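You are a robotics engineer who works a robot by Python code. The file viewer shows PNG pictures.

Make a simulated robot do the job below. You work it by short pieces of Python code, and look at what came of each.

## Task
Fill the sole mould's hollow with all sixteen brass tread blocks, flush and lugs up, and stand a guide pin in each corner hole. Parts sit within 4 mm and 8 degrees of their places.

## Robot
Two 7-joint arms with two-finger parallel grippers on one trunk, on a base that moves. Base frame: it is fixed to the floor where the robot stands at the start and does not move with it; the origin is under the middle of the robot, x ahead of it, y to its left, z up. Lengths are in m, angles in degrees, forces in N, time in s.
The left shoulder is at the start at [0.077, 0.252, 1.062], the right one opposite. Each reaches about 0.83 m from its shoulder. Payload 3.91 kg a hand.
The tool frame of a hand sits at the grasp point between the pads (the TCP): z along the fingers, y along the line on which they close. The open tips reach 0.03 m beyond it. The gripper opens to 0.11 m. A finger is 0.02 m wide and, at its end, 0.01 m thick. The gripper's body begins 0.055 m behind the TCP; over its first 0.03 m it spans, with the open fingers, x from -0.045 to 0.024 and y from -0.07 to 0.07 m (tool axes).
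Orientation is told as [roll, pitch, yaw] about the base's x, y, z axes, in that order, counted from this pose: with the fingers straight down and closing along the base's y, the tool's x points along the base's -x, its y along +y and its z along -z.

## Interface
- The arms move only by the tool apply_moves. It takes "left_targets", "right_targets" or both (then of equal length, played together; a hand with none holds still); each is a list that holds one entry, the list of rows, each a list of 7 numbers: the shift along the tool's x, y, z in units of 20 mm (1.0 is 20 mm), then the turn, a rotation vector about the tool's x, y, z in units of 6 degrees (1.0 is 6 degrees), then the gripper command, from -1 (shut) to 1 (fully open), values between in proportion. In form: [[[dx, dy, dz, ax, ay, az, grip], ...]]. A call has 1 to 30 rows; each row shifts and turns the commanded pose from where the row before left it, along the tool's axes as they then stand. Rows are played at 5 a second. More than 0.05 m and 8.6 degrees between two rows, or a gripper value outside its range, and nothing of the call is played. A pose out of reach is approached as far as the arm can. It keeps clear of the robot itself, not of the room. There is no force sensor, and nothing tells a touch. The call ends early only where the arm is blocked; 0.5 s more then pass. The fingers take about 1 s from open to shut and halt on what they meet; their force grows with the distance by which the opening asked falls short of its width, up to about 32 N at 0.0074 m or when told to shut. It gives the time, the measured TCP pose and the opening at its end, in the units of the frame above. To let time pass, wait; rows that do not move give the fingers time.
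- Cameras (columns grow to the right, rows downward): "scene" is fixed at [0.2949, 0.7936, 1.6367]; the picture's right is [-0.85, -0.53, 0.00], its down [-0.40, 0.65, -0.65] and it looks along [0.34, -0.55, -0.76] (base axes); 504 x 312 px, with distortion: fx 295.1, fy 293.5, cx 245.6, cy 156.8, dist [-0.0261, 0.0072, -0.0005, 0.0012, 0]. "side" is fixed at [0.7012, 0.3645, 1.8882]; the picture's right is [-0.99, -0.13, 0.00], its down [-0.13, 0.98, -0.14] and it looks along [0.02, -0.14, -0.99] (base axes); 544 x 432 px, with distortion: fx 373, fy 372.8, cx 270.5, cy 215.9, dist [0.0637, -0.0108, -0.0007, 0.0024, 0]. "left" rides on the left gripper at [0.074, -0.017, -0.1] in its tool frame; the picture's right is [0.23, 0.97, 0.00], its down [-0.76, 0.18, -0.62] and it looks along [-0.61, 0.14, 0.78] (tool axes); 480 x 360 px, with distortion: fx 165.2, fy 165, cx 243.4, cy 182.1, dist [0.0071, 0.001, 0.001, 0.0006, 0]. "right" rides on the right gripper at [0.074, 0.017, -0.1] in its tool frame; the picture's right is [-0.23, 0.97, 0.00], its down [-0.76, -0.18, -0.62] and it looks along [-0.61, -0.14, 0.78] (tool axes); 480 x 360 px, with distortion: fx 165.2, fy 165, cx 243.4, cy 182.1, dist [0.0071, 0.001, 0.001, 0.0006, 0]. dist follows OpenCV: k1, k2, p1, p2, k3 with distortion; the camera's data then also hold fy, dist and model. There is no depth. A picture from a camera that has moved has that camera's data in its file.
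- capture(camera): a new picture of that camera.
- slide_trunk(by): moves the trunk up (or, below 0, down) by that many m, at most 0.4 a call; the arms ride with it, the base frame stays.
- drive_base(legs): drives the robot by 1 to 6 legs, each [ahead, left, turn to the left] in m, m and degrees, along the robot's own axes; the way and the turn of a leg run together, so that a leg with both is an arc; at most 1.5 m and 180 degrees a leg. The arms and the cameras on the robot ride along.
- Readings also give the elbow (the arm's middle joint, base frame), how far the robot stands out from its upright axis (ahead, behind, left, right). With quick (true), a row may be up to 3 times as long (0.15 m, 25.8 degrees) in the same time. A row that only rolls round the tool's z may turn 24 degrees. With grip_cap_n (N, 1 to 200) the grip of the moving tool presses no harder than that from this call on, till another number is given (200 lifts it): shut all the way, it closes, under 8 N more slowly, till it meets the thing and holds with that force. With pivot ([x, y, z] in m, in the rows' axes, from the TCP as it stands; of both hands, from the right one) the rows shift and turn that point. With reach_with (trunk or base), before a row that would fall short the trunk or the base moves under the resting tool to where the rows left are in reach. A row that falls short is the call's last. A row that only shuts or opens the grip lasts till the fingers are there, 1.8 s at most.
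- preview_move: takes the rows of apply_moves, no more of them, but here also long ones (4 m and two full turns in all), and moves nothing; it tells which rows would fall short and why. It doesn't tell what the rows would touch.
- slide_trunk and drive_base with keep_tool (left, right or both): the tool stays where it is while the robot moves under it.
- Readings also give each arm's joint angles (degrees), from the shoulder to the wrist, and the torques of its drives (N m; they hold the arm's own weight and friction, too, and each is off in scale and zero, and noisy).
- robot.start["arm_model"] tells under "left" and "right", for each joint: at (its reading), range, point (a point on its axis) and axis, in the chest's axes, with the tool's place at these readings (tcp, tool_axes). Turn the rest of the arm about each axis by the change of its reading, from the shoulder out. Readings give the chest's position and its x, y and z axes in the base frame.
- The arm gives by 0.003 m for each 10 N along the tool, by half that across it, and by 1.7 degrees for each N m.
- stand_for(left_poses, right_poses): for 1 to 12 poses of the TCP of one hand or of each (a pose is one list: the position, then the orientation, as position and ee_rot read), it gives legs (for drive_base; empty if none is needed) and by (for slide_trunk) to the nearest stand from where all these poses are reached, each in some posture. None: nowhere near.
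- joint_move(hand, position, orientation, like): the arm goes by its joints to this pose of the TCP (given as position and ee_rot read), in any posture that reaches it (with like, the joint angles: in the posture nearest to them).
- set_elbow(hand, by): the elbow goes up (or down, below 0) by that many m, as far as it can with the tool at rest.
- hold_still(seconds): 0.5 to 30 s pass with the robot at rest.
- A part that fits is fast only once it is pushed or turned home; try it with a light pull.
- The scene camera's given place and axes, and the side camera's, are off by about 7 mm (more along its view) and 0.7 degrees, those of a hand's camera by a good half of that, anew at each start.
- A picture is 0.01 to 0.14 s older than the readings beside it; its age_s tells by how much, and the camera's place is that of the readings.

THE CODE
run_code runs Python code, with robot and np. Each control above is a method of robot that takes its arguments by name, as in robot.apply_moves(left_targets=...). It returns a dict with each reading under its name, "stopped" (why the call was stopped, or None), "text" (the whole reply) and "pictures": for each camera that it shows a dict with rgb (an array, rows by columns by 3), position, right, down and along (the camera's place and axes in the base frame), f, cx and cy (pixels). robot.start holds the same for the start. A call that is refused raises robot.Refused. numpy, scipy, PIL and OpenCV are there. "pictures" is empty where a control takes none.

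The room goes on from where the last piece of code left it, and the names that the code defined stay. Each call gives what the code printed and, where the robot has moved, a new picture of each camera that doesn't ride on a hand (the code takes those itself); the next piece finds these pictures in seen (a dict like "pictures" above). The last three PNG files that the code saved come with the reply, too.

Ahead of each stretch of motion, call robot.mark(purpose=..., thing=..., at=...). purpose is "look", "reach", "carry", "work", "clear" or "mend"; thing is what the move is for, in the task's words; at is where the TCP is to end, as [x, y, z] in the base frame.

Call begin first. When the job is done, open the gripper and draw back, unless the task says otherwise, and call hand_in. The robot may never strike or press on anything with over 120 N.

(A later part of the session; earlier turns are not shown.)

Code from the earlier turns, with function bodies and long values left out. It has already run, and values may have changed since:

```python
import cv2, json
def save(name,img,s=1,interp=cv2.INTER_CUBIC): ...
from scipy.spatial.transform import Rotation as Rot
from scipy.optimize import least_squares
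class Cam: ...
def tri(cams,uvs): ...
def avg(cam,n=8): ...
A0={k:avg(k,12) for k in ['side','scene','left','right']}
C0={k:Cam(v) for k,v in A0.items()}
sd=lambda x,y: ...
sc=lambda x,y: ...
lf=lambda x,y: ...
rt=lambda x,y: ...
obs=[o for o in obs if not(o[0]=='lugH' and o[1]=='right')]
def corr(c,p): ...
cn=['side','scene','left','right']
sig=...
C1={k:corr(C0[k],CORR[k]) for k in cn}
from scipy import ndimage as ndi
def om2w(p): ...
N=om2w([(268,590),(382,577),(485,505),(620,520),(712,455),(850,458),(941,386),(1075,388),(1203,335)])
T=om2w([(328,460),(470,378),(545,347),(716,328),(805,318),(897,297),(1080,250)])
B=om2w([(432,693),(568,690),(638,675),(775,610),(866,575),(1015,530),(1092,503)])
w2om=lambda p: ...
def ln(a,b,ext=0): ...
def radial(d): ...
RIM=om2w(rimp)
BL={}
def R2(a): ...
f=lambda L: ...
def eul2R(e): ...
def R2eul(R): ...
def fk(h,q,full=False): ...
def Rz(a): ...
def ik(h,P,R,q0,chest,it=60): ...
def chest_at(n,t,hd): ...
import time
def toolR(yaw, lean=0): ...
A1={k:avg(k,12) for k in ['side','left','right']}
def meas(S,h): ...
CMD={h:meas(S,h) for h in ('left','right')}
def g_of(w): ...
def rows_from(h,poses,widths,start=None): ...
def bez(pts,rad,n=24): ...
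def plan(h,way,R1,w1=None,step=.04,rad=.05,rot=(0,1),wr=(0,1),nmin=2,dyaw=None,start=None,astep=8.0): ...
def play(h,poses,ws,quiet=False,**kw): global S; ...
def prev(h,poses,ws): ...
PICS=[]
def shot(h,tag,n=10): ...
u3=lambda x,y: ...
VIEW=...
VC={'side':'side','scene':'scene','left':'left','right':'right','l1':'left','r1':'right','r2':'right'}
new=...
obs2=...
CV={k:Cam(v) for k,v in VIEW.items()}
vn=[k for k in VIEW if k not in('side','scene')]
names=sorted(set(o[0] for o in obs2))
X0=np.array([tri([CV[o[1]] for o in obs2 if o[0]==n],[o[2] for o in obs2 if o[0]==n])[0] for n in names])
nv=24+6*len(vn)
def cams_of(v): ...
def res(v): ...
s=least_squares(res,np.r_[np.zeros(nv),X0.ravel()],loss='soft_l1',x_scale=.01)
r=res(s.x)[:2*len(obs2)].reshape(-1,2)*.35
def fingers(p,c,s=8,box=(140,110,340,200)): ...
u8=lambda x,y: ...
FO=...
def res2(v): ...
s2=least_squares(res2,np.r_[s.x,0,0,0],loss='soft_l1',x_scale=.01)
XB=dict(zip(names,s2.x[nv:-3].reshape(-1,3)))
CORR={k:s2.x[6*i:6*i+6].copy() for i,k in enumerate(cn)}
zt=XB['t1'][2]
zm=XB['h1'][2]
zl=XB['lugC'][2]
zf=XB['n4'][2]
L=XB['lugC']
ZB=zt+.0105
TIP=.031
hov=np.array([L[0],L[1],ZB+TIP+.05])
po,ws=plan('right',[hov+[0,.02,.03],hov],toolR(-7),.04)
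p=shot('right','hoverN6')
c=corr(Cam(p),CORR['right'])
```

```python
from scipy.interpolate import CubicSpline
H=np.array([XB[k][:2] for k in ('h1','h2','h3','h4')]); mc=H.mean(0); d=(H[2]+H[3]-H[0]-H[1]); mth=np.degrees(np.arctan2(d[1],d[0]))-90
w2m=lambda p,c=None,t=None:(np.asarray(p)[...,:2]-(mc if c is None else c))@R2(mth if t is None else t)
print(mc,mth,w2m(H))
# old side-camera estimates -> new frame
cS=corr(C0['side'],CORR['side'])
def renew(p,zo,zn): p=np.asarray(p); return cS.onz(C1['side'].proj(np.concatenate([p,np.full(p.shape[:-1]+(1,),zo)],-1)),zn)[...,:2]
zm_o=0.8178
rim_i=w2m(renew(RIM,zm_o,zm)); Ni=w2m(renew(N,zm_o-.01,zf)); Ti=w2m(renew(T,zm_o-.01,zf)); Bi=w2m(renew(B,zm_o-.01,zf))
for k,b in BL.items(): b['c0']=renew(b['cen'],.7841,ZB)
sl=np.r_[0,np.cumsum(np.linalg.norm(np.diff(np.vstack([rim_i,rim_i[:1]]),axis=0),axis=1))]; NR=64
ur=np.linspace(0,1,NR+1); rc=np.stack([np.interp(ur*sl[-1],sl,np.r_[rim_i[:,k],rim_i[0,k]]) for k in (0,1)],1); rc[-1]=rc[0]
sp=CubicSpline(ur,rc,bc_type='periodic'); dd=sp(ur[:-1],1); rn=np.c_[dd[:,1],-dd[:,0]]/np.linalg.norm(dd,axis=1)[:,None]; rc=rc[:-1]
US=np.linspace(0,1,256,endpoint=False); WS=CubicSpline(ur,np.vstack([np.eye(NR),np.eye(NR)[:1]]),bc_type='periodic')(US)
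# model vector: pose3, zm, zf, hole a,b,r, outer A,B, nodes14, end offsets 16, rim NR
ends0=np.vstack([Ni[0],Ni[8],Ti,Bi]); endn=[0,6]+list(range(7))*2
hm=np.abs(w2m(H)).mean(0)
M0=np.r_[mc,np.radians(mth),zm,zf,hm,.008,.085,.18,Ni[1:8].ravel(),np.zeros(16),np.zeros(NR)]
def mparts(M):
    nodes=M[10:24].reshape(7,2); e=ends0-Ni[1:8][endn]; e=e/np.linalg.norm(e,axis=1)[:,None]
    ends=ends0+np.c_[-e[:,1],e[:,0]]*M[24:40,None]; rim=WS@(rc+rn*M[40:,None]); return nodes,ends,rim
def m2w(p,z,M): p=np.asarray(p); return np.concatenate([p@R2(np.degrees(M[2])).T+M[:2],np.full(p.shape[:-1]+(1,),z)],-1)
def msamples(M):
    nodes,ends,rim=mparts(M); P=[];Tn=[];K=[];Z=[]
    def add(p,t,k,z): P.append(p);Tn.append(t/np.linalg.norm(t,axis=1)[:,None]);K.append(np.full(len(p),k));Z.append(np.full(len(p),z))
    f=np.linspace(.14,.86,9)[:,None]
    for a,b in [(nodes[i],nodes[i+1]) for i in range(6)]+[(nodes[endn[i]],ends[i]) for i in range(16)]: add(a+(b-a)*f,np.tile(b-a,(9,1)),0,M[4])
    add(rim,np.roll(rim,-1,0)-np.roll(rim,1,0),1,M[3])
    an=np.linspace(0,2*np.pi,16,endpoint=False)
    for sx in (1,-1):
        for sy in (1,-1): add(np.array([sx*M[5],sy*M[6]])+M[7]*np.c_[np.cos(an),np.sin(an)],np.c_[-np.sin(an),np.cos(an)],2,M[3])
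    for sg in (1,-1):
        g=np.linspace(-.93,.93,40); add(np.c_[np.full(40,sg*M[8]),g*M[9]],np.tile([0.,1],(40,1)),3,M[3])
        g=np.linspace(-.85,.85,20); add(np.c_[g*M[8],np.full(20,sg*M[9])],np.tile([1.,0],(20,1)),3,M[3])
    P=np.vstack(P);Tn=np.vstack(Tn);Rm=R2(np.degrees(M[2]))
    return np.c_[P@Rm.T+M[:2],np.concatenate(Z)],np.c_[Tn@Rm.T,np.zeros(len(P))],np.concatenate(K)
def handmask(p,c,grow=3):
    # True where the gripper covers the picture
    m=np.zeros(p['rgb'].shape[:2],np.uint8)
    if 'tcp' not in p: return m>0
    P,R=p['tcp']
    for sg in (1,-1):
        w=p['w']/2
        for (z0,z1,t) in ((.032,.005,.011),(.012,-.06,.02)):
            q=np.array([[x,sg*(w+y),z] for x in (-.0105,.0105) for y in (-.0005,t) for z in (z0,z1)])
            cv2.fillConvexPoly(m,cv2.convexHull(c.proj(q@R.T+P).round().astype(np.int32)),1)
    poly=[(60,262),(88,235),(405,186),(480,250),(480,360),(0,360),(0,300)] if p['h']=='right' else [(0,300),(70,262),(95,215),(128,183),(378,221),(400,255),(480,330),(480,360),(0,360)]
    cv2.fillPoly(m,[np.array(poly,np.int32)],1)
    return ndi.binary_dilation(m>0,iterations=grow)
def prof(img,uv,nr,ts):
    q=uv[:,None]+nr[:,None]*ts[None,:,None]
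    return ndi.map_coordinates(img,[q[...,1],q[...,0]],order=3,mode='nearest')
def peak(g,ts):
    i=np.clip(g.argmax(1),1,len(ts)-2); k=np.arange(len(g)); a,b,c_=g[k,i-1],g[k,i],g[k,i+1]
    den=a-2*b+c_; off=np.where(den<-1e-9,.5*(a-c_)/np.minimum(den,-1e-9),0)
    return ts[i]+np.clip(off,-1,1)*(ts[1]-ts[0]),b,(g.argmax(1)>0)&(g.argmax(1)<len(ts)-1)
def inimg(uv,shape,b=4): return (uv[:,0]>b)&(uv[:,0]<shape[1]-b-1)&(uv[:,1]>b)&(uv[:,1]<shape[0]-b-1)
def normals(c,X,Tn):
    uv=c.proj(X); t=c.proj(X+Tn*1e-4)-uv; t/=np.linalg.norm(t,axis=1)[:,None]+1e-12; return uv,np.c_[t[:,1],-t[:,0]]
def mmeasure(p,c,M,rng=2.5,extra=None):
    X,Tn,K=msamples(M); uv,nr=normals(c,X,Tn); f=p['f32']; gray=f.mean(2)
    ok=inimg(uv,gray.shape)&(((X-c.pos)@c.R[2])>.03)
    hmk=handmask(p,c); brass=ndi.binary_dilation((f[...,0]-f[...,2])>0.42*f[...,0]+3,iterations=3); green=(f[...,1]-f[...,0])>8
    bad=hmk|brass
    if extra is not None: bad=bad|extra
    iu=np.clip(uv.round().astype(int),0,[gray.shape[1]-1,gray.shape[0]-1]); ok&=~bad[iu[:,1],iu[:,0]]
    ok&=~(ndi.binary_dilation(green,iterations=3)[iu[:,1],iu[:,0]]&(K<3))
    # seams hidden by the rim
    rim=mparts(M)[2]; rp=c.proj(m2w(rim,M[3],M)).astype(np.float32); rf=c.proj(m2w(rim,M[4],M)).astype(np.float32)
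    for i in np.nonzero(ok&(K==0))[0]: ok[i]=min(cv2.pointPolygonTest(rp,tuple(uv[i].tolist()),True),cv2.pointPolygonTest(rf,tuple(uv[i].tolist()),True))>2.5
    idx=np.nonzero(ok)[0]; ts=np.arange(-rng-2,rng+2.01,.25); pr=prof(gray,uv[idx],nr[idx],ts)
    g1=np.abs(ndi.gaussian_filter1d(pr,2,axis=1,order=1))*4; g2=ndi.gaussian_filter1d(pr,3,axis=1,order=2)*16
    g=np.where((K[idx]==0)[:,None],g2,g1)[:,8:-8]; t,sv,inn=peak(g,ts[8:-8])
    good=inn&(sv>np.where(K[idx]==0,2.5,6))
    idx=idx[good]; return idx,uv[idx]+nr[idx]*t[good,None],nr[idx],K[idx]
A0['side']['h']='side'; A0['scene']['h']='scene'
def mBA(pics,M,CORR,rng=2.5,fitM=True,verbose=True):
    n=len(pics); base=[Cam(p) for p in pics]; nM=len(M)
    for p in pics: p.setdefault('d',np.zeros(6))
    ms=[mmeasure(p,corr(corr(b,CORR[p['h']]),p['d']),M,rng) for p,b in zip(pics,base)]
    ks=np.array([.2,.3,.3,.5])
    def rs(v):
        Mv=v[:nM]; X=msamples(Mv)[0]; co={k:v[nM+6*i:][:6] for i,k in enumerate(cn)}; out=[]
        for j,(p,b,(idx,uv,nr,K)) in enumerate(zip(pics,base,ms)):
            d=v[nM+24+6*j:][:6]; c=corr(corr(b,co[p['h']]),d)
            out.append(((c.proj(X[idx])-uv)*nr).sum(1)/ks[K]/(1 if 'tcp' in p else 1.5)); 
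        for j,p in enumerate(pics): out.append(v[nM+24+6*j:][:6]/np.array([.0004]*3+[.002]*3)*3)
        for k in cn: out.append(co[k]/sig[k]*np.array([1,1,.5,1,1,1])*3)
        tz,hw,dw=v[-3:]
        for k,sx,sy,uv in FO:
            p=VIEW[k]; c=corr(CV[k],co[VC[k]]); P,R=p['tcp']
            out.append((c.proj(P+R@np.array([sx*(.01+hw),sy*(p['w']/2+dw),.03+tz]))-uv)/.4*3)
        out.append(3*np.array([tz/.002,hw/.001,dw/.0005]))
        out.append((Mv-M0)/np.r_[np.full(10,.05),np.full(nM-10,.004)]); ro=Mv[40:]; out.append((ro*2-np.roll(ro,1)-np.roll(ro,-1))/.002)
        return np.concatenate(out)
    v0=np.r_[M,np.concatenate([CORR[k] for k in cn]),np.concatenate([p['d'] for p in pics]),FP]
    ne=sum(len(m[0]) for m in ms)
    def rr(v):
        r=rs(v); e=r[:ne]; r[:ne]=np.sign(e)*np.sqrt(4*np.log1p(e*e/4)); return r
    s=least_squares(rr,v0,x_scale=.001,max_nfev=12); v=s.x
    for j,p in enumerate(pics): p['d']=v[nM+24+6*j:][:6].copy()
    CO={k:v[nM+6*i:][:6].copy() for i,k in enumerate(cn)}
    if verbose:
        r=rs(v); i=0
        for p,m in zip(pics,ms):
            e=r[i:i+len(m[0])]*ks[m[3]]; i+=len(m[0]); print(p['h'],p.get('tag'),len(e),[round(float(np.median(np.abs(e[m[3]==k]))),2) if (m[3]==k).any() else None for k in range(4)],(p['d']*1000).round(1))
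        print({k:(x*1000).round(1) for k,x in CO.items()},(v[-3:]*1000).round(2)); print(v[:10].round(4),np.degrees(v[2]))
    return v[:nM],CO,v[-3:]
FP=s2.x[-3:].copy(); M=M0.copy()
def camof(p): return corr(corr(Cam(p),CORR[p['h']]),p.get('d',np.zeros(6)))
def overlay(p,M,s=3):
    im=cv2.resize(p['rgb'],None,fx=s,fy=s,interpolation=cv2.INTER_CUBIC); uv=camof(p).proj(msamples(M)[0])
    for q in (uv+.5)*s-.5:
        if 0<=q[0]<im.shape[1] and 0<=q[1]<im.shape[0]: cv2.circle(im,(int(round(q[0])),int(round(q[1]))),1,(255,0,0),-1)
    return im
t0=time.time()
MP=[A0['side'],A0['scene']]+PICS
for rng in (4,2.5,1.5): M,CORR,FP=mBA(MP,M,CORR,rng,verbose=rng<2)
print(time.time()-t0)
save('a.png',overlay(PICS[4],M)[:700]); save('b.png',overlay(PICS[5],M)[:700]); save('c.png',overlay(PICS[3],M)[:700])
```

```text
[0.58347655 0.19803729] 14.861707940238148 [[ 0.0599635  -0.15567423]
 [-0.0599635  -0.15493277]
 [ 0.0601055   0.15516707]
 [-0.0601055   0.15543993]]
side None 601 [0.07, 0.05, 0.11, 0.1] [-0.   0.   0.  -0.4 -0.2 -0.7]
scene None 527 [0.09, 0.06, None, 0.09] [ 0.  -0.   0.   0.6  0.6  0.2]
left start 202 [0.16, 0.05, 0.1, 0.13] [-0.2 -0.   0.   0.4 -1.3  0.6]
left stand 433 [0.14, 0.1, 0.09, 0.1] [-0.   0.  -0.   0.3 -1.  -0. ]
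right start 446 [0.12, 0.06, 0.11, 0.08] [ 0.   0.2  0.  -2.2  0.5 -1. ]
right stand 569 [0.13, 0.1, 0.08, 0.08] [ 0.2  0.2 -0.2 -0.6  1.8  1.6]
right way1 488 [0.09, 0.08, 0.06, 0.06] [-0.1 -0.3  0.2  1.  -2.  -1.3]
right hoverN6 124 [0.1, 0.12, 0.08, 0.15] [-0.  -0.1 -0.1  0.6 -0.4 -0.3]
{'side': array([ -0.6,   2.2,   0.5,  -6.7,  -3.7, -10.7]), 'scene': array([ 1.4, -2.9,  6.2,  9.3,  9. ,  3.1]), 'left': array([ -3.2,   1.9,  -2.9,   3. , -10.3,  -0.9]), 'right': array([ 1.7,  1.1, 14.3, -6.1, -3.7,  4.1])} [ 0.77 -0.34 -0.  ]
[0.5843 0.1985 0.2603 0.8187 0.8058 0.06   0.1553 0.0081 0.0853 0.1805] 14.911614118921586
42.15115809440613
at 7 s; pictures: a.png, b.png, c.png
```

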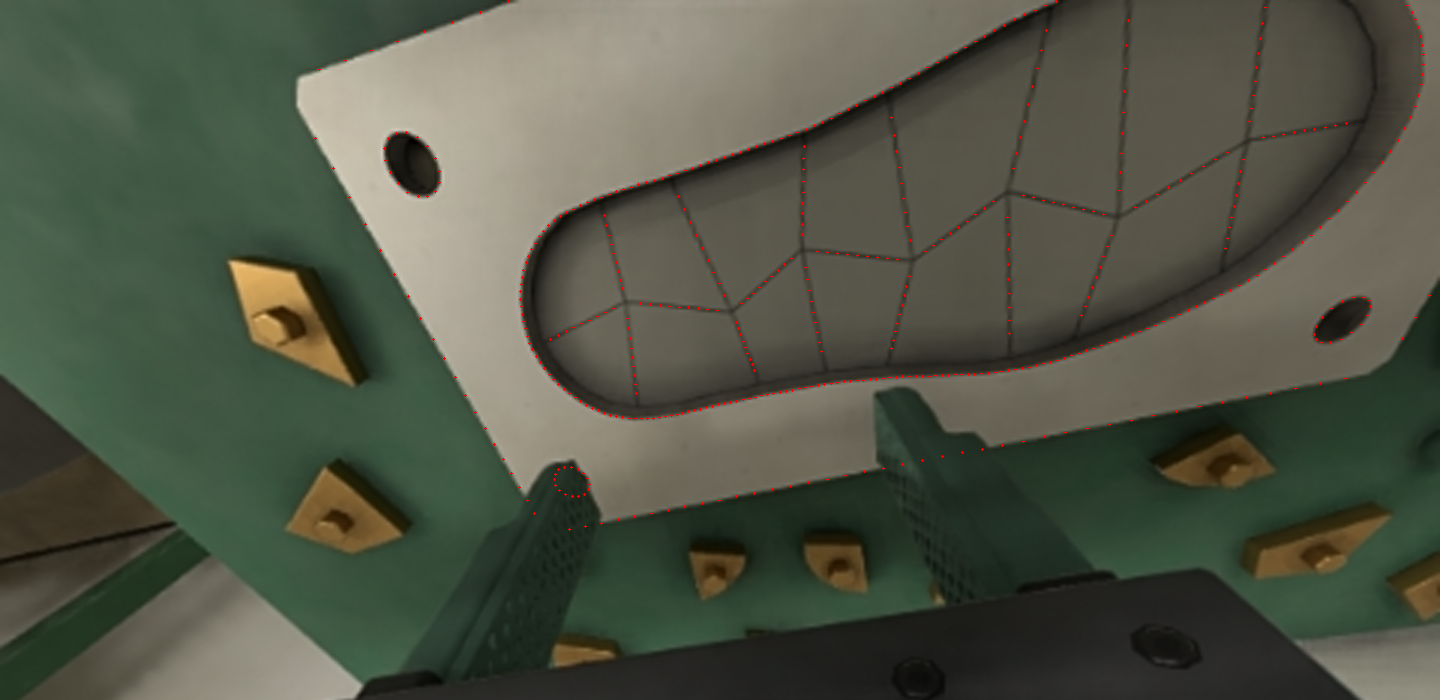

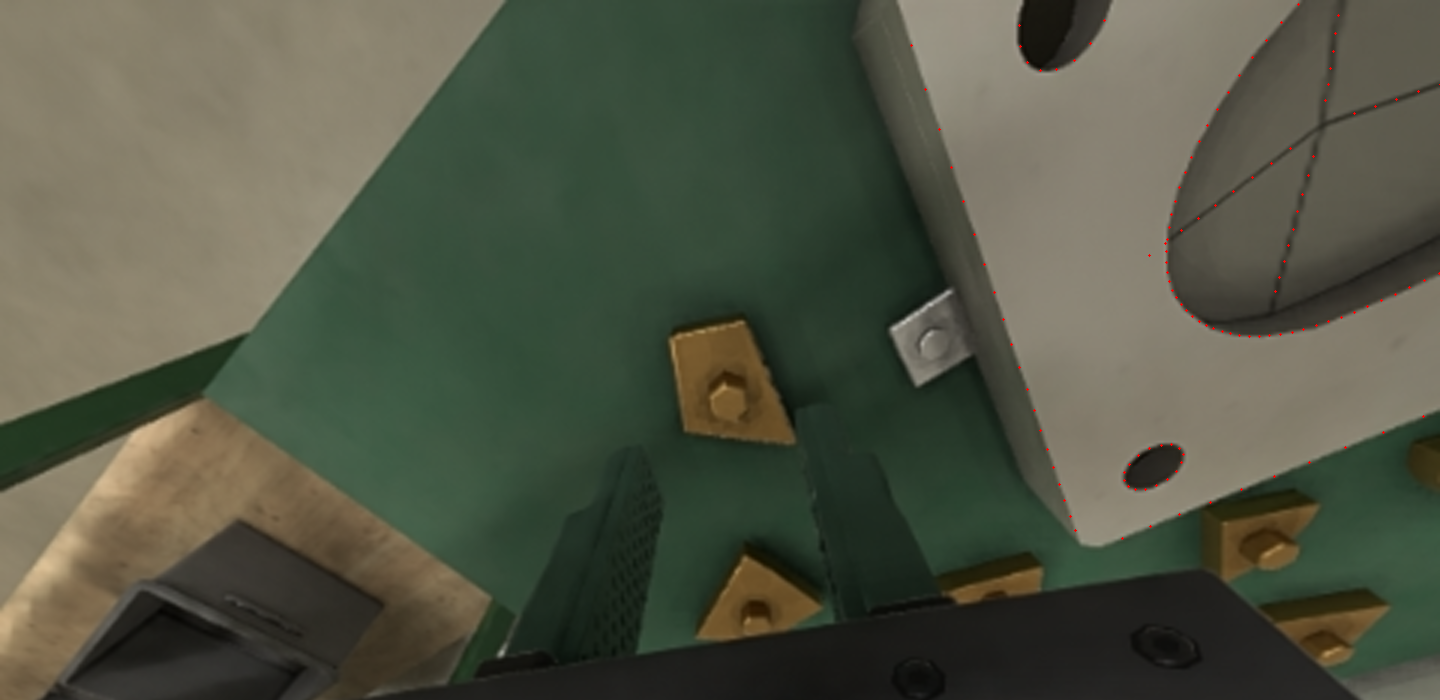

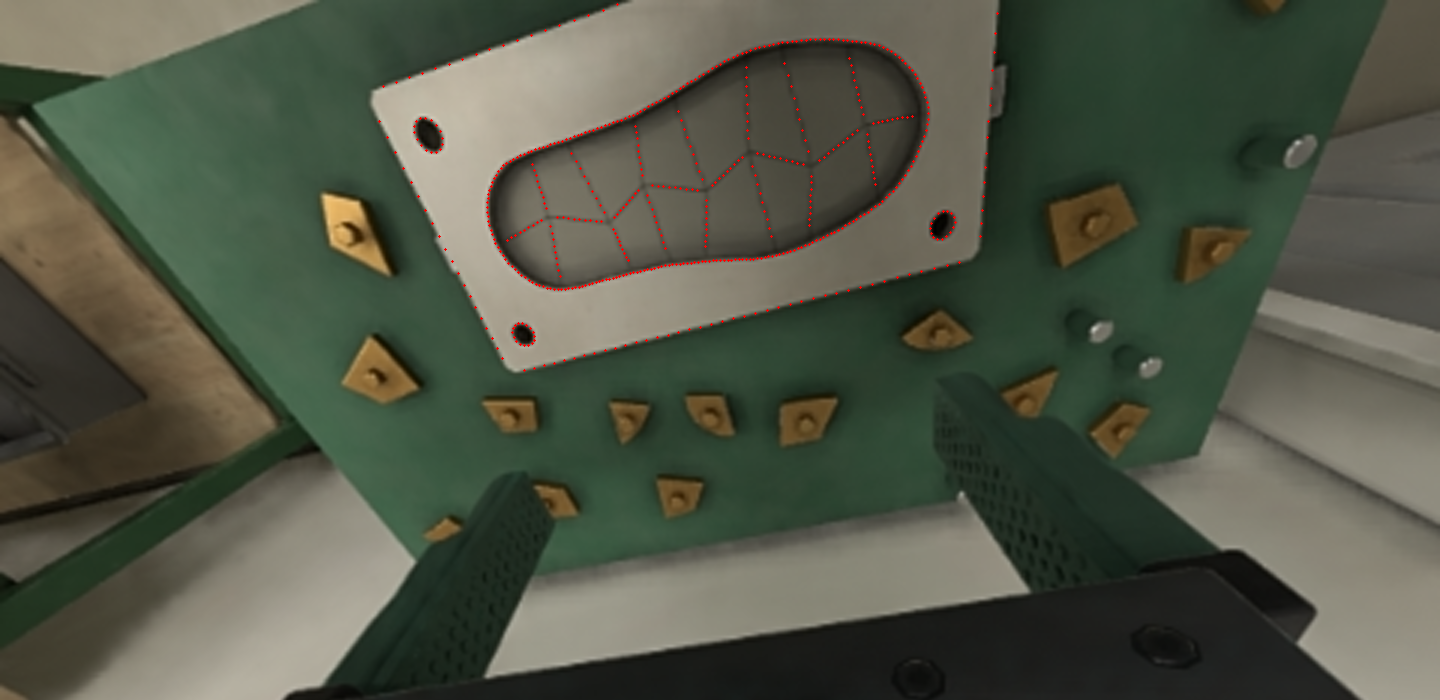

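```python
def cellpolys(M):
    nodes,ends,rim=mparts(M); n=len(rim)
    def hit(a,b):
        d=b-a; best=None
        for i in range(n):
            p,q=rim[i],rim[(i+1)%n]; A=np.c_[d,p-q]
            if abs(np.linalg.det(A))<1e-14: continue
            s,t=np.linalg.solve(A,p-a)
            if s>0 and 0<=t<1 and (best is None or s<best[0]): best=(s,i+t,a+d*s)
        return best[1],best[2]
    hs=[hit(nodes[endn[i]],ends[i]) for i in range(16)]
    def arc(h0,h1):
        u0,u1=h0[0],h1[0]; d=(u1-u0+n/2)%n-n/2; us=u0+d*np.linspace(0,1,max(4,int(abs(d))+1))
        return np.stack([np.interp(us,np.arange(n),rim[:,k],period=n) for k in (0,1)],1)
    out={}
    for nm,o in (('F',2),('N',9)):
        for i in range(8):
            h0=hs[0] if i==0 else hs[o+i-1]; h1=hs[1] if i==7 else hs[o+i]
            a=arc(h0,h1); vs=([nodes[i]] if i<7 else [])+([nodes[i-1]] if i>0 else [])
            P=np.vstack([a]+vs); kind=np.r_[np.ones(len(a)-1),np.zeros(len(vs)+1)].astype(int)
            x,y=P.T; x2,y2=np.roll(P,-1,0).T; cr=x*y2-x2*y; A=cr.sum()/2; cen=np.array([((x+x2)*cr).sum(),((y+y2)*cr).sum()])/(6*A)
            out[f'{nm}{i}']=dict(P=P,kind=kind,sgn=np.sign(A),cen=cen,area=abs(A),na=len(a))
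    return out
CP=cellpolys(M)
def bsamples(k,gs,gr,ds=.0012,margin=.003):
    c=CP[k]; P=c['P']; na=c['na']; segs=[(P[:na],1)]+[(np.array([P[i],P[(i+1)%len(P)]]),0) for i in range(na-1,len(P))]
    Q=[];Nn=[];K=[];E=[]
    for j,(L,kd) in enumerate(segs):
        s=np.r_[0,np.cumsum(np.linalg.norm(np.diff(L,axis=0),axis=1))]; u=np.arange(margin+.001,s[-1]-margin-.001,ds)
        f=lambda u:np.stack([np.interp(u,s,L[:,a]) for a in (0,1)],1)
        t=f(u+.001)-f(u-.001); t/=np.linalg.norm(t,axis=1)[:,None]; Q.append(f(u)-c['cen']); Nn.append(np.c_[t[:,1],-t[:,0]]*c['sgn']); K.append(np.full(len(u),kd)); E.append(np.full(len(u),j))
    Q=np.vstack(Q);Nn=np.vstack(Nn);K=np.concatenate(K)
    return Q,Nn,K,np.concatenate(E)
BS={k:bsamples(k,0,0) for k in CP}
def bpts(k,x):
    # x: cx,cy,theta(rad, world angle of mould-frame axes),z,gs,gr,[tiltx,tilty]
    Q,Nn,K,E=BS[k]; q=Q-Nn*np.where(K==0,x[4],x[5])[:,None]; Rm=R2(np.degrees(x[2])); q=q@Rm.T; n=Nn@Rm.T
    z=np.full(len(q),x[3])
    if len(x)>6: z=z+q@x[6:8]
    return np.c_[q+x[:2],z],np.c_[n,np.zeros(len(n))]
def bmeasure(p,c,k,x,rng,lugmask=True):
    X,Nw=bpts(k,x); Tn=np.c_[-Nw[:,1],Nw[:,0],Nw[:,2]]; uv,nr=normals(c,X,Tn); nr*=np.sign(((c.proj(X+Nw*1e-4)-uv)*nr).sum(1))[:,None]
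    f=p['f32']; ch=f[...,0]-f[...,2]; bad=handmask(p,c,2).astype(np.uint8)
    an=np.linspace(0,6.28,12); lg=np.vstack([np.c_[x[0]+.0075*np.cos(an),x[1]+.0075*np.sin(an),np.full(12,x[3]+h)] for h in (0,.011)])
    cv2.fillConvexPoly(bad,cv2.convexHull(np.clip(c.proj(lg),-2000,2000).round().astype(np.int32)),1)
    ok=inimg(uv,ch.shape)&(((X-c.pos)@c.R[2])>.03); iu=np.clip(uv.round().astype(int),0,[ch.shape[1]-1,ch.shape[0]-1]); ok&=bad[iu[:,1],iu[:,0]]==0
    idx=np.nonzero(ok)[0]
    if len(idx)==0: return idx,np.zeros((0,2)),np.zeros((0,2))
    ts=np.arange(-rng-2,rng+2.01,.25); pr=prof(ch,uv[idx],nr[idx],ts); g=-ndi.gaussian_filter1d(pr,2,axis=1,order=1)[:,8:-8]*4
    t,sv,inn=peak(g,ts[8:-8]); good=inn&(sv>6); idx=idx[good]
    return idx,uv[idx]+nr[idx]*t[good,None],nr[idx]
def bfit(k,pics,x0,sg,rngs=(4,2.5,1.5),cams=None):
    x=np.array(x0,float); x0=x.copy(); sg=np.array(sg,float); cams=cams or [camof(p) for p in pics]
    for rng in rngs:
        ms=[bmeasure(p,c,k,x,rng if 'tcp' in p else min(rng,2)) for p,c in zip(pics,cams)]
        def es(v):
            X=bpts(k,v)[0]; return [((c.proj(X[i])-uv)*nr).sum(1) for c,(i,uv,nr) in zip(cams,ms)]
        def rs(v):
            e=np.concatenate(es(v))/.35; return np.r_[np.sign(e)*np.sqrt(4*np.log1p(e*e/4)),2*(v-x0)/sg]
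        x=least_squares(rs,x,x_scale=np.minimum(sg,.01)).x
    return x,es(x),ms
def boverlay(p,k,x,s=8,half=40,c=None):
    c=c or camof(p); uv=c.proj(bpts(k,x)[0]); m=c.proj(np.r_[x[:2],x[3]]).round().astype(int); x0,y0=m-half
    big=cv2.copyMakeBorder(p['rgb'],200,200,200,200,cv2.BORDER_CONSTANT)[y0+200:y0+200+2*half,x0+200:x0+200+2*half]
    im=cv2.resize(np.clip(big*1.4,0,255).astype(np.uint8),None,fx=s,fy=s,interpolation=cv2.INTER_CUBIC)
    for q in (uv-[x0,y0]+.5)*s-.5: cv2.circle(im,(int(round(q[0])),int(round(q[1]))),1,(0,255,255),-1)
    return im
ZB=zt+.011
for k,b in BL.items():
    x0=[*b['c0'],M[2]-np.radians(b['turn']),ZB,.0008,.0008]
    x,e,ms=bfit(k,MP,x0,[.005,.005,.2,.005,.002,.002],rngs=(3,2,1.5)); b['x']=x
    print(k,x[:2].round(4),'turn',np.degrees(M[2]-x[2]).round(1),'z',x[3].round(4),'gaps',(x[4:6]*1000).round(2),[(len(q),round(float(np.median(np.abs(q))),2)) for q in e if len(q)])
save('a.png',np.hstack([boverlay(PICS[i],'N6',BL['N6']['x']) for i in (4,5)]))
```

```text
N2 [ 0.9072 -0.0697] turn 136.6 z 0.7878 gaps [-1.07 -0.48] [(115, 0.13), (101, 0.33)]
F6 [0.8573 0.0378] turn 6.3 z 0.7882 gaps [-0.71 -1.6 ] [(119, 0.13), (119, 0.2), (67, 0.13), (2, 0.17), (45, 0.13), (13, 0.13)]
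N5 [0.8461 0.1746] turn 20.3 z 0.7883 gaps [-0.91 -0.89] [(111, 0.1), (106, 0.18), (105, 0.12), (40, 0.2), (111, 0.12), (50, 0.37)]
F0 [0.7635 0.1323] turn 12.8 z 0.7886 gaps [-1.15  0.85] [(86, 0.12), (73, 0.31), (70, 0.11), (65, 0.18), (86, 0.13), (75, 0.15), (54, 0.37)]
N4 [0.7573 0.5859] turn 32.0 z 0.7878 gaps [-0.87 -0.37] [(103, 0.16), (103, 0.14), (45, 0.31), (77, 0.14), (35, 0.27), (35, 0.04)]
F1 [0.7591 0.2939] turn -159.9 z 0.7878 gaps [-0.55 -0.68] [(118, 0.09), (118, 0.12), (110, 0.05), (118, 0.06)]
F5 [0.7625 0.0255] turn -71.5 z 0.7871 gaps [-0.79 -0.71] [(94, 0.14), (84, 0.21), (82, 0.13), (94, 0.09), (18, 0.76)]
N7 [0.7551 0.2076] turn -81.2 z 0.7878 gaps [ 0.15 -1.41] [(96, 0.07), (83, 0.25), (83, 0.2), (55, 0.16), (96, 0.1), (96, 0.15)]
F2 [0.7341 0.484 ] turn 81.8 z 0.7882 gaps [-0.81 -0.5 ] [(116, 0.13), (116, 0.15), (70, 0.22), (77, 0.25), (34, 0.17), (106, 0.18)]
F3 [ 0.7302 -0.0823] turn -113.3 z 0.7876 gaps [-0.3  -0.52] [(130, 0.11), (130, 0.15), (74, 0.07), (130, 0.27), (130, 0.11), (130, 0.19), (82, 0.12)]
N0 [0.6797 0.3931] turn 150.2 z 0.7878 gaps [-0.5  -0.14] [(97, 0.1), (86, 0.16), (55, 0.12), (97, 0.11), (83, 0.16)]
N6 [ 0.624  -0.0563] turn 24.1 z 0.788 gaps [-0.03 -0.17] [(100, 0.07), (88, 0.33), (90, 0.31), (97, 0.18), (100, 0.08), (100, 0.21), (92, 0.06)]
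F7 [0.6158 0.5784] turn -88.6 z 0.7854 gaps [-0.71 -0.58] [(90, 0.07), (90, 0.34), (75, 0.25), (85, 0.07), (63, 0.37)]
N3 [0.6012 0.48  ] turn -101.7 z 0.7866 gaps [-1.04 -0.12] [(124, 0.12), (124, 0.19), (122, 0.13), (59, 0.08), (107, 0.32), (124, 0.19)]
N1 [0.467  0.5321] turn 60.9 z 0.7864 gaps [-0.52 -0.29] [(122, 0.06), (122, 0.12), (122, 0.17), (122, 0.06)]
F4 [0.4433 0.4199] turn -93.3 z 0.7876 gaps [-0.19 -0.43] [(105, 0.15), (105, 0.16), (105, 0.06), (105, 0.09), (103, 0.09)]
at 7 s; pictures: a.png
```

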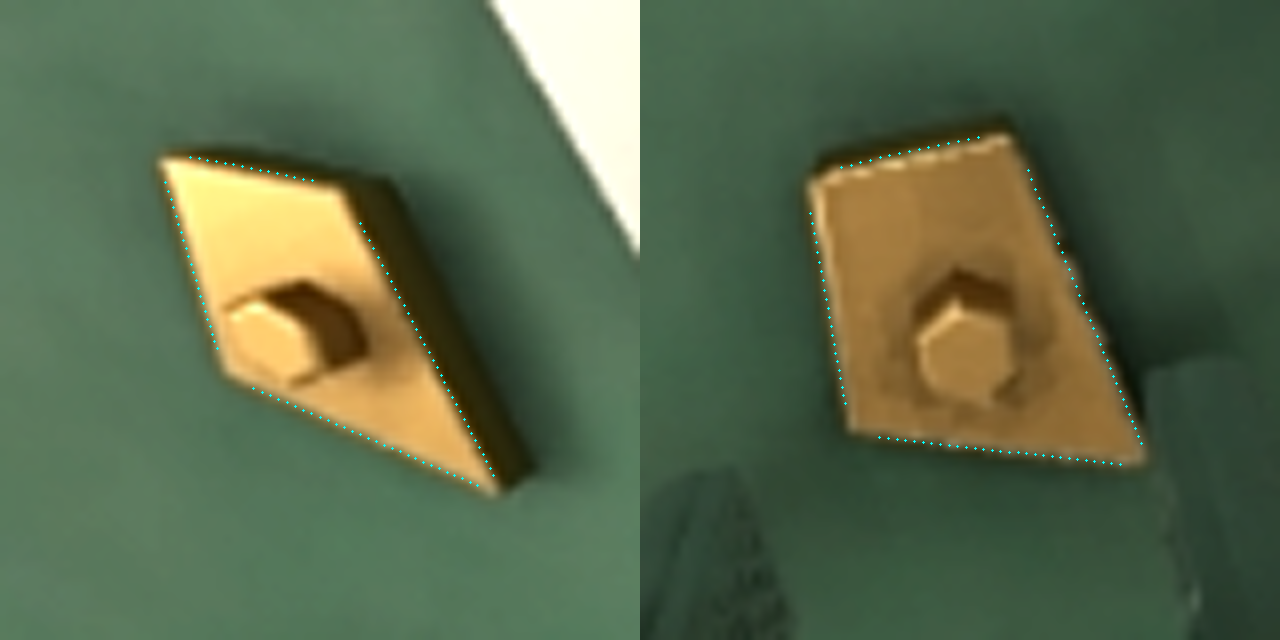

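```python
def lin(p):
    if 'lin' not in p:
        v=p['f32']/255; p['lin']=np.where(v<.04045,v/12.92,((v+.055)/1.055)**2.4).astype(np.float32)*600
    return p['lin']
import inspect
def mmeasure(p,c,M,rng=2.5,extra=None):
    X,Tn,K=msamples(M); uv,nr=normals(c,X,Tn); f=p['f32']; gray=lin(p).mean(2)
    ok=inimg(uv,gray.shape)&(((X-c.pos)@c.R[2])>.03)
    hmk=handmask(p,c); brass=ndi.binary_dilation((f[...,0]-f[...,2])>0.42*f[...,0]+3,iterations=3); green=(f[...,1]-f[...,0])>8
    bad=hmk|brass
    if extra is not None: bad=bad|extra
    if 'extra' in p: bad=bad|p['extra']
    iu=np.clip(uv.round().astype(int),0,[gray.shape[1]-1,gray.shape[0]-1]); ok&=~bad[iu[:,1],iu[:,0]]
    ok&=~(ndi.binary_dilation(green,iterations=3)[iu[:,1],iu[:,0]]&(K<3))
    rim=mparts(M)[2]; rp=c.proj(m2w(rim,M[3],M)).astype(np.float32); rf=c.proj(m2w(rim,M[4],M)).astype(np.float32)
    for i in np.nonzero(ok&(K==0))[0]: ok[i]=min(cv2.pointPolygonTest(rp,tuple(uv[i].tolist()),True),cv2.pointPolygonTest(rf,tuple(uv[i].tolist()),True))>2.5
    idx=np.nonzero(ok)[0]; ts=np.arange(-rng-2,rng+2.01,.25); pr=prof(gray,uv[idx],nr[idx],ts)
    g1=np.abs(ndi.gaussian_filter1d(pr,2,axis=1,order=1))*4; g2=ndi.gaussian_filter1d(pr,3,axis=1,order=2)*16
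    g=np.where((K[idx]==0)[:,None],g2,g1)[:,8:-8]; t,sv,inn=peak(g,ts[8:-8])
    good=inn&(sv>np.where(K[idx]==0,2.5,8))
    idx=idx[good]; return idx,uv[idx]+nr[idx]*t[good,None],nr[idx],K[idx]
def bmeasure(p,c,k,x,rng):
    X,Nw=bpts(k,x); Tn=np.c_[-Nw[:,1],Nw[:,0],Nw[:,2]]; uv,nr=normals(c,X,Tn); nr*=np.sign(((c.proj(X+Nw*1e-4)-uv)*nr).sum(1))[:,None]
    f=lin(p); ch=f[...,0]-f[...,2]; bad=handmask(p,c,2).astype(np.uint8)
    an=np.linspace(0,6.28,12); lg=np.vstack([np.c_[x[0]+.0075*np.cos(an),x[1]+.0075*np.sin(an),np.full(12,x[3]+h)] for h in (0,.011)])
    cv2.fillConvexPoly(bad,cv2.convexHull(np.clip(c.proj(lg),-2000,2000).round().astype(np.int32)),1)
    ok=inimg(uv,ch.shape)&(((X-c.pos)@c.R[2])>.03); iu=np.clip(uv.round().astype(int),0,[ch.shape[1]-1,ch.shape[0]-1]); ok&=bad[iu[:,1],iu[:,0]]==0
    idx=np.nonzero(ok)[0]
    if len(idx)==0: return idx,np.zeros((0,2)),np.zeros((0,2))
    ts=np.arange(-rng-2,rng+2.01,.25); pr=prof(ch,uv[idx],nr[idx],ts); g=-ndi.gaussian_filter1d(pr,2,axis=1,order=1)[:,8:-8]*4
    t,sv,inn=peak(g,ts[8:-8]); good=inn&(sv>8); idx=idx[good]
    return idx,uv[idx]+nr[idx]*t[good,None],nr[idx]
M,CORR,FP=mBA(MP,M,CORR,1.5)
CP=cellpolys(M); BS={k:bsamples(k,0,0) for k in CP}
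for k,b in BL.items():
    x,e,ms=bfit(k,MP,b['x'],[.005,.005,.2,.005,.002,.002],rngs=(2,1.5)); b['x']=x
    print(k,x[:2].round(4),'turn',np.degrees(M[2]-x[2]).round(1),'z',x[3].round(4),'gaps',(x[4:6]*1000).round(2),[(len(q),round(float(np.median(np.abs(q))),2)) for q in e if len(q)])
x,e,ms=bfit('N6',PICS[4:6],BL['N6']['x'],[.005,.005,.2,.005,.002,.002],rngs=(2,1.5)); print(x.round(5))
for q,m_ in zip(e,ms): print([np.round(np.mean(q[BS['N6'][3][m_[0]]==j]),2) for j in range(4)])
```

```text
side None 603 [0.07, 0.05, 0.05, 0.06] [-0.   0.   0.  -0.4 -0.2 -0.7]
scene None 536 [0.09, 0.06, None, 0.07] [ 0.  -0.   0.   0.6  0.6  0.2]
left start 202 [0.15, 0.06, 0.07, 0.11] [-0.1 -0.   0.   0.5 -1.2  0.6]
left stand 433 [0.13, 0.09, 0.13, 0.1] [-0.   0.  -0.   0.2 -1.   0.1]
right start 446 [0.12, 0.07, 0.04, 0.07] [ 0.   0.2  0.  -2.1  0.4 -0.8]
right stand 569 [0.14, 0.09, 0.08, 0.11] [ 0.2  0.2 -0.2 -0.5  1.8  1.6]
right way1 488 [0.08, 0.1, 0.07, 0.08] [-0.1 -0.3  0.1  1.  -1.9 -1.2]
right hoverN6 124 [0.11, 0.14, 0.07, 0.06] [-0.  -0.1 -0.   0.4 -0.3 -0.5]
{'side': array([ -0.7,   2.2,   0.8,  -6.8,  -3.6, -10.6]), 'scene': array([ 1.4, -3. ,  6.4,  9.1,  9.1,  3.1]), 'left': array([ -3.1,   1.9,  -2.9,   3. , -10.5,  -0.8]), 'right': array([ 1.7,  1.1, 14.3, -5.9, -3.5,  4.2])} [ 0.78 -0.34 -0.01]
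[0.5842 0.1984 0.2602 0.8187 0.8058 0.06   0.1553 0.0084 0.085  0.1803] 14.90890421667616
N2 [ 0.9065 -0.0698] turn 136.6 z 0.7899 gaps [0.44 0.54] [(114, 0.1), (96, 0.2)]
F6 [0.8572 0.0374] turn 6.8 z 0.7885 gaps [ 0.95 -0.17] [(119, 0.13), (110, 0.1), (64, 0.08), (45, 0.06), (11, 0.15)]
N5 [0.846  0.1745] turn 20.2 z 0.789 gaps [0.42 0.55] [(111, 0.16), (104, 0.08), (102, 0.1), (38, 0.18), (111, 0.07), (50, 0.11)]
F0 [0.7637 0.1321] turn 12.9 z 0.7888 gaps [-0.2   1.79] [(87, 0.11), (71, 0.09), (71, 0.1), (69, 0.07), (87, 0.12), (76, 0.1), (55, 0.08)]
N4 [0.7575 0.5857] turn 32.2 z 0.7888 gaps [0.31 1.06] [(103, 0.1), (103, 0.13), (45, 0.07), (87, 0.1), (35, 0.14), (35, 0.07)]
F1 [0.7586 0.2938] turn -159.9 z 0.7886 gaps [0.62 0.99] [(119, 0.16), (116, 0.12), (117, 0.11), (119, 0.13)]
F5 [0.7623 0.0261] turn -72.4 z 0.7884 gaps [0.54 1.24] [(94, 0.12), (83, 0.07), (82, 0.12), (94, 0.07), (18, 0.1)]
N7 [0.7549 0.2076] turn -81.8 z 0.7887 gaps [ 1.32 -0.24] [(97, 0.14), (81, 0.1), (82, 0.11), (52, 0.11), (97, 0.17), (93, 0.1)]
F2 [0.7341 0.4836] turn 82.7 z 0.7888 gaps [0.39 0.79] [(116, 0.1), (116, 0.1), (65, 0.09), (106, 0.14), (31, 0.18), (105, 0.1)]
F3 [ 0.7294 -0.0815] turn -113.3 z 0.7883 gaps [0.5  1.31] [(130, 0.16), (130, 0.11), (75, 0.23), (130, 0.1), (130, 0.07), (130, 0.09), (83, 0.11)]
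N0 [0.68   0.3931] turn 149.7 z 0.7886 gaps [-0.04  1.14] [(95, 0.17), (84, 0.22), (67, 0.12), (91, 0.13), (83, 0.11)]
N6 [ 0.6237 -0.0562] turn 24.4 z 0.7885 gaps [0.71 0.9 ] [(100, 0.19), (88, 0.13), (88, 0.22), (95, 0.1), (100, 0.23), (99, 0.19), (94, 0.31)]
F7 [0.6148 0.5777] turn -88.5 z 0.7881 gaps [0.88 0.07] [(91, 0.15), (91, 0.23), (78, 0.13), (86, 0.07), (82, 0.22)]
N3 [0.6008 0.4801] turn -101.5 z 0.7883 gaps [0.5  0.79] [(124, 0.08), (124, 0.2), (120, 0.1), (58, 0.07), (114, 0.11), (124, 0.16)]
N1 [0.4666 0.5322] turn 60.7 z 0.788 gaps [0.58 0.95] [(122, 0.09), (122, 0.16), (122, 0.11), (122, 0.11)]
F4 [0.4431 0.4197] turn -93.4 z 0.7881 gaps [0.76 0.49] [(105, 0.13), (105, 0.2), (105, 0.15), (105, 0.1), (105, 0.21)]
[ 0.62392 -0.05631 -0.1631   0.78815  0.0006   0.00071]
[np.float64(0.36), np.float64(0.25), np.float64(0.18), np.float64(0.21)]
[np.float64(-0.27), np.float64(-0.19), np.float64(-0.14), np.float64(-0.22)]
at 7 s; pictures: none, as the robot has not moved
```

```python
ZB=.7883; TIP=.0308; LUG=.010; GS,GRM=.00045,.0007; CLR=.002
def cam0(p): return corr(Cam(p),CORR[p['h']])
def hexpts(x,z,af=.012,off=(0,0)):
    an=x[2]+np.arange(7)*np.pi/3; return np.c_[x[0]+off[0]+af/np.sqrt(3)*np.cos(an),x[1]+off[1]+af/np.sqrt(3)*np.sin(an),np.full(7,z)]
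def bview(p,k,x,c,s=8,half=40):
    im=boverlay(p,k,x,s,half,c); m=c.proj(np.r_[x[:2],x[3]]).round().astype(int)-half
    for q in (c.proj(hexpts(x,x[3]+LUG))-m+.5)*s-.5: cv2.circle(im,(int(round(q[0])),int(round(q[1]))),2,(255,0,0),-1)
    return im
def locate(h,k,p):
    c=cam0(p); x0=BL[k]['x'].copy(); x0[3]=ZB; x0[4:6]=GS,GRM
    x,e,ms=bfit(k,[p],x0,[.005,.005,.1,.00002,.0003,.0003],rngs=(4,2.5,1.5),cams=[c])
    print(k,'at',x[:2].round(4),'moved mm',((x[:2]-BL[k]['x'][:2])*1000).round(1),'ang',np.degrees(x[2]).round(1),'gaps',(x[4:6]*1000).round(2),'n',len(e[0]),'/',len(BS[k][0]),'res',np.median(np.abs(e[0])).round(2),np.percentile(np.abs(e[0]),90).round(2))
    BL[k]['xh']=x; return x,bview(p,k,x,c)
def yaw_of(R): return np.degrees(np.arctan2(-R[0,1],R[1,1]))
def grasp(h,k,p,x,lean=0,off=(0,0)):
    P,R=p['tcp']; y0=yaw_of(R); a=np.degrees(x[2]); dy=(a-y0+30)%60-30; yaw=yaw_of(CMD[h][1])+dy
    Rg=toolR(yaw,lean); err=P-CMD[h][0]
    tip=np.r_[x[:2]+np.array(off),ZB+CLR+.01*np.sin(np.radians(abs(lean)))]
    tg=tip-Rg[:,2]*TIP-err*np.array([1,1,.5])
    robot.mark(purpose='reach',thing='brass tread block',at=tg.round(4).tolist())
    po,ws=plan(h,[tg-Rg[:,2]*.015,tg],Rg,.024,step=.025,rad=.02,rot=(0,.7),nmin=3)
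    play(h,po+[po[-1],po[-1]],ws+[.024,0.])
def inhand(h,k,p,x0,fixz=True):
    c=cam0(p); x0=np.array(x0[:6]); x0[3]=ZB
    x,e,ms=bfit(k,[p],x0,[.003,.003,.1,.00002,.0003,.0003],rngs=(3,2,1.5),cams=[c]); P,R=p['tcp']
    Hp=R.T@(np.r_[x[:2],x[3]]-P); HR=R.T@Rz(np.degrees(x[2]))
    print(k,'in hand mm',(Hp*1000).round(2),'yaw rel',((np.degrees(x[2])-yaw_of(R)+30)%60-30).round(2),'gaps',(x[4:6]*1000).round(2),'n',len(e[0]),'res',np.median(np.abs(e[0])).round(2),np.percentile(np.abs(e[0]),90).round(2),'w',p['w'])
    BL[k]['H']=(Hp,HR); BL[k]['g']=x[4:6].copy(); return x,bview(p,k,x,c)
p=PICS[-1]; x,im=locate('right','N6',p)
grasp('right','N6',p,x)
p=shot('right','gripN6'); x2,im2=inhand('right','N6',p,x)
save('a.png',np.hstack([im,im2])); save('r.png',p['rgb'][:260],3)
```

```text
N6 at [ 0.624  -0.0563] moved mm [ 0.3 -0.1] ang -9.1 gaps [0.41 0.56] n 94 / 100 res 0.12 0.32
right t 8.1 rows 5 pos [ 0.6246 -0.0554  0.8226] err mm [-0.   1.9  1.3] rot err [-0.  -0.3  0. ] w 0.0122 q [122, 66, -101, 139, 81, -83, 98] stopped None
N6 in hand mm [ 1.81 -0.92 34.29] yaw rel -0.38 gaps [0.39 0.53] n 30 res 0.12 0.35 w 0.0122
at 8 s; pictures: scene, side, a.png, r.png
```

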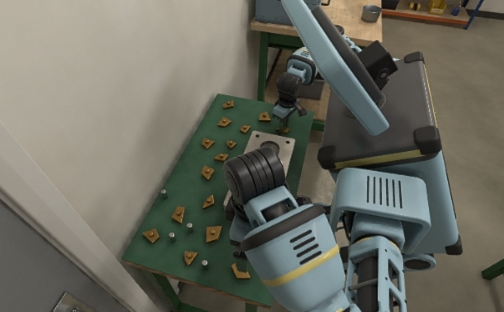

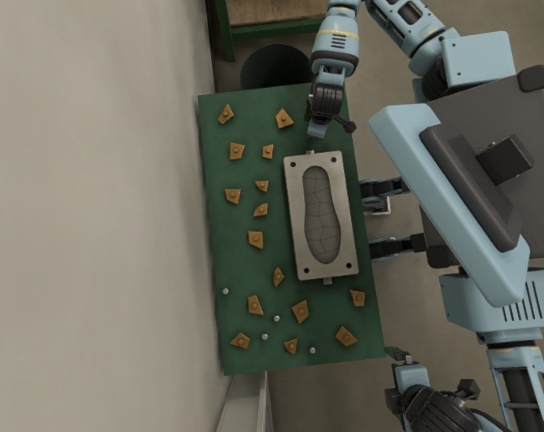

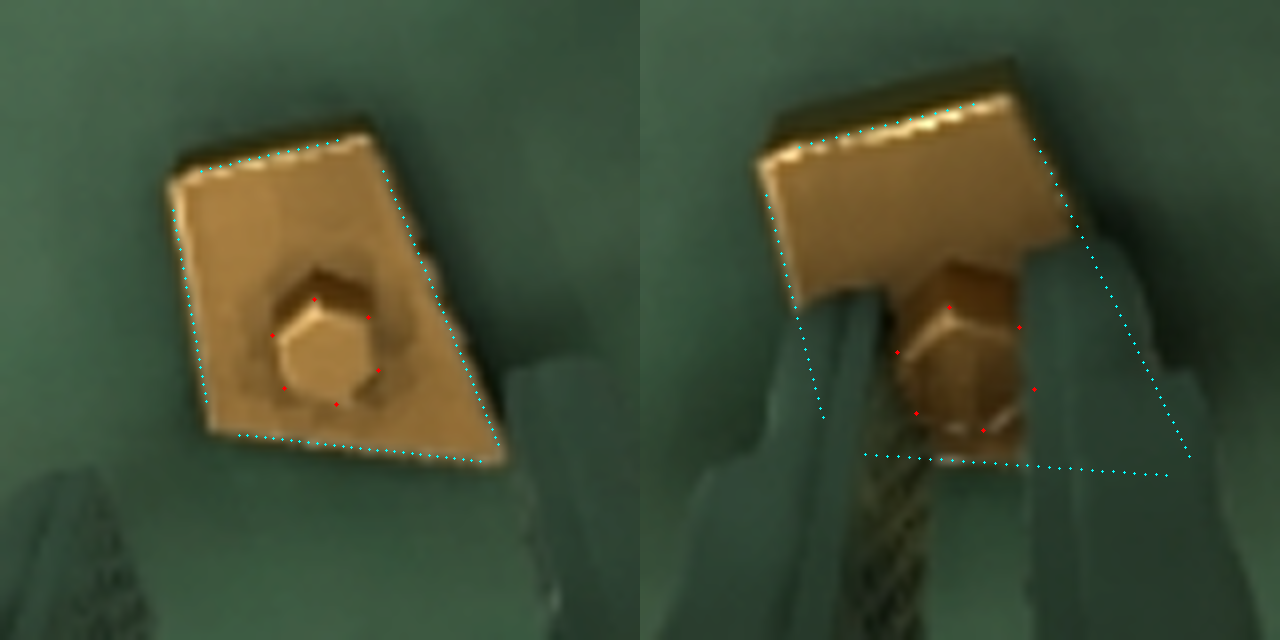

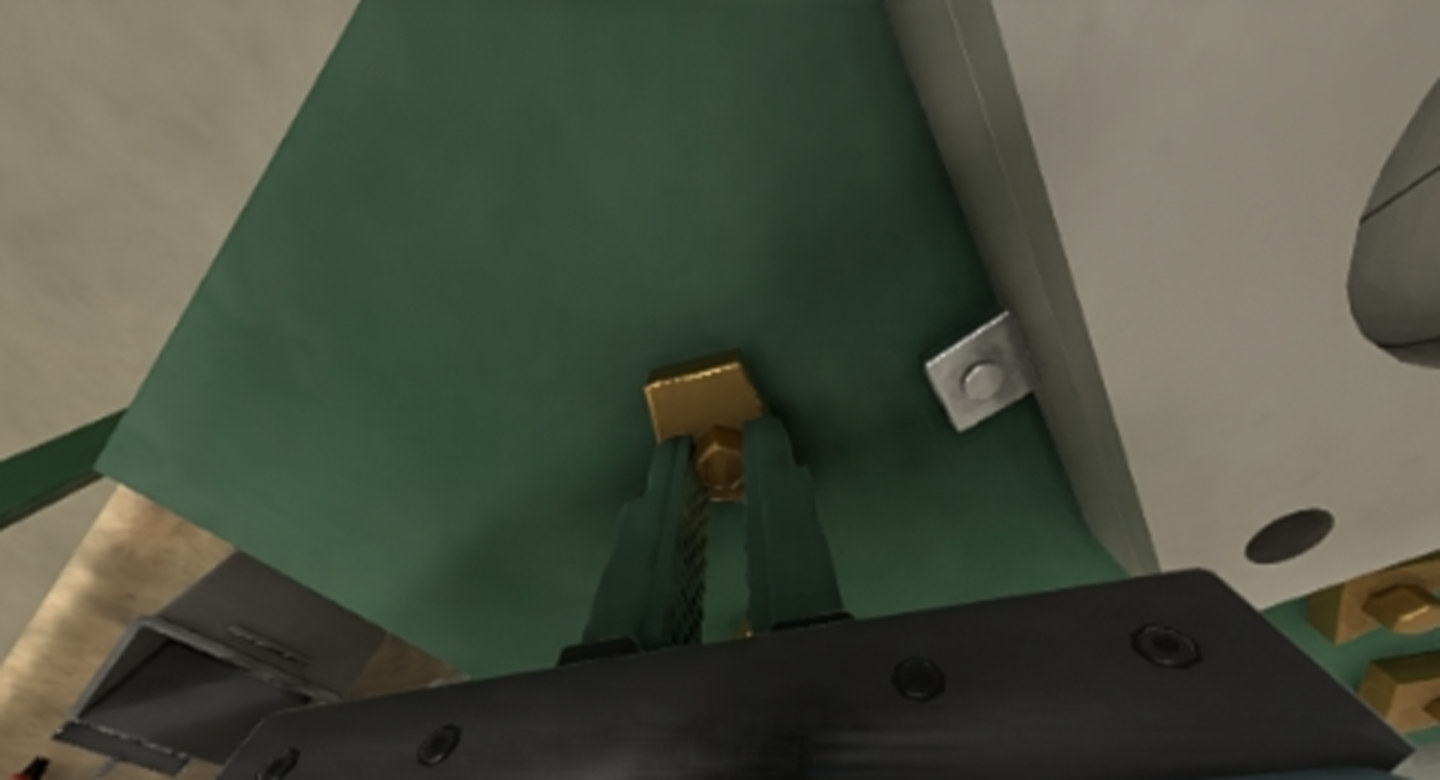

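```python
THK=.0128
def register(p,rngs=(3,1.5),extra=None):
    b=cam0(p); d=np.zeros(6); X=msamples(M)[0]; ks=np.array([.2,.3,.3,.4])
    for rng in rngs:
        idx,uv,nr,K=mmeasure(p,corr(b,d),M,rng,extra)
        def rs(v):
            e=((corr(b,v).proj(X[idx])-uv)*nr).sum(1)/ks[K]; return np.r_[np.sign(e)*np.sqrt(4*np.log1p(e*e/4)),2*v/np.array([.0007]*3+[.003]*3)]
        d=least_squares(rs,d,x_scale=.001).x
    e=((corr(b,d).proj(X[idx])-uv)*nr).sum(1); p['d']=d; c=corr(b,d); P,R=p['tcp']
    Rd=c.R.T@b.R; p['tcpv']=(c.pos+Rd@(P-b.pos),Rd@R)
    return c,f"reg n {[int((K==q).sum()) for q in range(4)]} res {np.median(np.abs(e)):.2f} vis-read mm {((p['tcpv'][0]-P)*1000).round(1)} deg {np.degrees(Rot.from_matrix(Rd).as_rotvec()).round(2)}"
def cellw(k): return m2w(CP[k]['cen'],M[3],M)
def put_pose(h,k,dz,off=(0,0)):
    Hp,HR=BL[k]['H']; R=Rz(np.degrees(M[2]))@HR.T
    return cellw(k)+[off[0],off[1],dz]-R@Hp,R
def carry(h,k,dyaw,dz=THK+.004,zc=.90,via=None,off=(0,0)):
    tg,R=put_pose(h,k,dz,off); P0=CMD[h][0]
    robot.mark(purpose='carry',thing='brass tread block',at=put_pose(h,k,0)[0].round(4).tolist())
    way=[np.r_[P0[:2],zc]]+(via or [])+[np.r_[tg[:2],zc+.005],tg]
    po,ws=plan(h,way,R,0.,rad=.035,rot=(.08,.9),dyaw=dyaw); play(h,po,ws)
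def held(h,k,p,verbose=True,upd=True):
    Hp,HR=BL[k]['H']; P,R=p['tcp']; c=cam0(p)
    def xof(P,R):
        Rb=R@HR; return np.r_[P+R@Hp][[0,1]].tolist()+[np.arctan2(Rb[1,0],Rb[0,0]),(P+R@Hp)[2],*BL[k]['g'],-Rb[0,2]/Rb[2,2],-Rb[1,2]/Rb[2,2]]
    x0=np.array(xof(P,R)); ex=np.zeros(p['rgb'].shape[:2],np.uint8); X=bpts(k,x0)[0]
    cv2.fillConvexPoly(ex,cv2.convexHull(c.proj(np.vstack([X,X-[0,0,THK]])).round().astype(np.int32)),1); p['extra']=ndi.binary_dilation(ex>0,iterations=4)
    x,e,ms=bfit(k,[p],x0,[.001,.001,.01,.00002,.00015,.00015,1e-4,1e-4],rngs=(2,1.2),cams=[c])
    dH=R.T@(np.r_[x[:2]-x0[:2],0]); cr,txt=register(p); Pv,Rv=p['tcpv']
    xv=np.array(xof(Pv,Rv)); err=np.r_[xv[:2],xv[3]]-cellw(k); ea=np.degrees(xv[2]-M[2]); ea=(ea+180)%360-180
    if verbose: print(txt,'\n  refit in hand: shift mm',(dH*1000).round(2),'deg',np.degrees(x[2]-x0[2]).round(2),'n',len(e[0]),'res',np.median(np.abs(e[0])).round(2) if len(e[0]) else None,'\n  block vs cell mm',(err*1000).round(2),'deg',ea.round(2),'tilt',np.degrees(xv[6:8]).round(2),'| vis-cmd mm',((Pv-p['cmd'][0])*1000).round(2))
    return err,ea,xv,cr
def pview(p,k,xv,cr,s=8,half=45):
    im=boverlay(p,k,xv,s,half,cr); m=cr.proj(np.r_[xv[:2],xv[3]]).round().astype(int)-half
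    for q in (cr.proj(msamples(M)[0])-m+.5)*s-.5:
        if np.abs(q).max()<3000: cv2.circle(im,(int(round(q[0])),int(round(q[1]))),1,(255,0,0),-1)
    return im
print(register(p)[1])
carry('right','N6',24)
p=shot('right','aboveN6'); err,ea,xv,cr=held('right','N6',p)
save('a.png',pview(p,'N6',xv,cr)); save('r.png',p['rgb'][:260],3)
```

```text
reg n [2, 20, 16, 15] res 0.10 vis-read mm [0.7 0.4 0.4] deg [ 0.06 -0.01 -0.07]
right t 10.3 rows 9 pos [0.5913 0.113  0.8687] err mm [ 0.   2.3 -1.1] rot err [-0.2  0.   0.1] w 0.0122 q [128, 31, -95, 129, 92, -85, 98] stopped None
reg n [123, 151, 14, 40] res 0.09 vis-read mm [-0.7  0.2  0.6] deg [-0.11  0.07  0.07] 
  refit in hand: shift mm [-0.8   0.19  0.  ] deg -0.03 n 21 res 0.13 
  block vs cell mm [-0.72  2.27 16.29] deg 0.17 tilt [-0.12 -0.33] | vis-cmd mm [-0.66  2.48 -0.52]
at 10 s; pictures: scene, side, a.png, r.png
```

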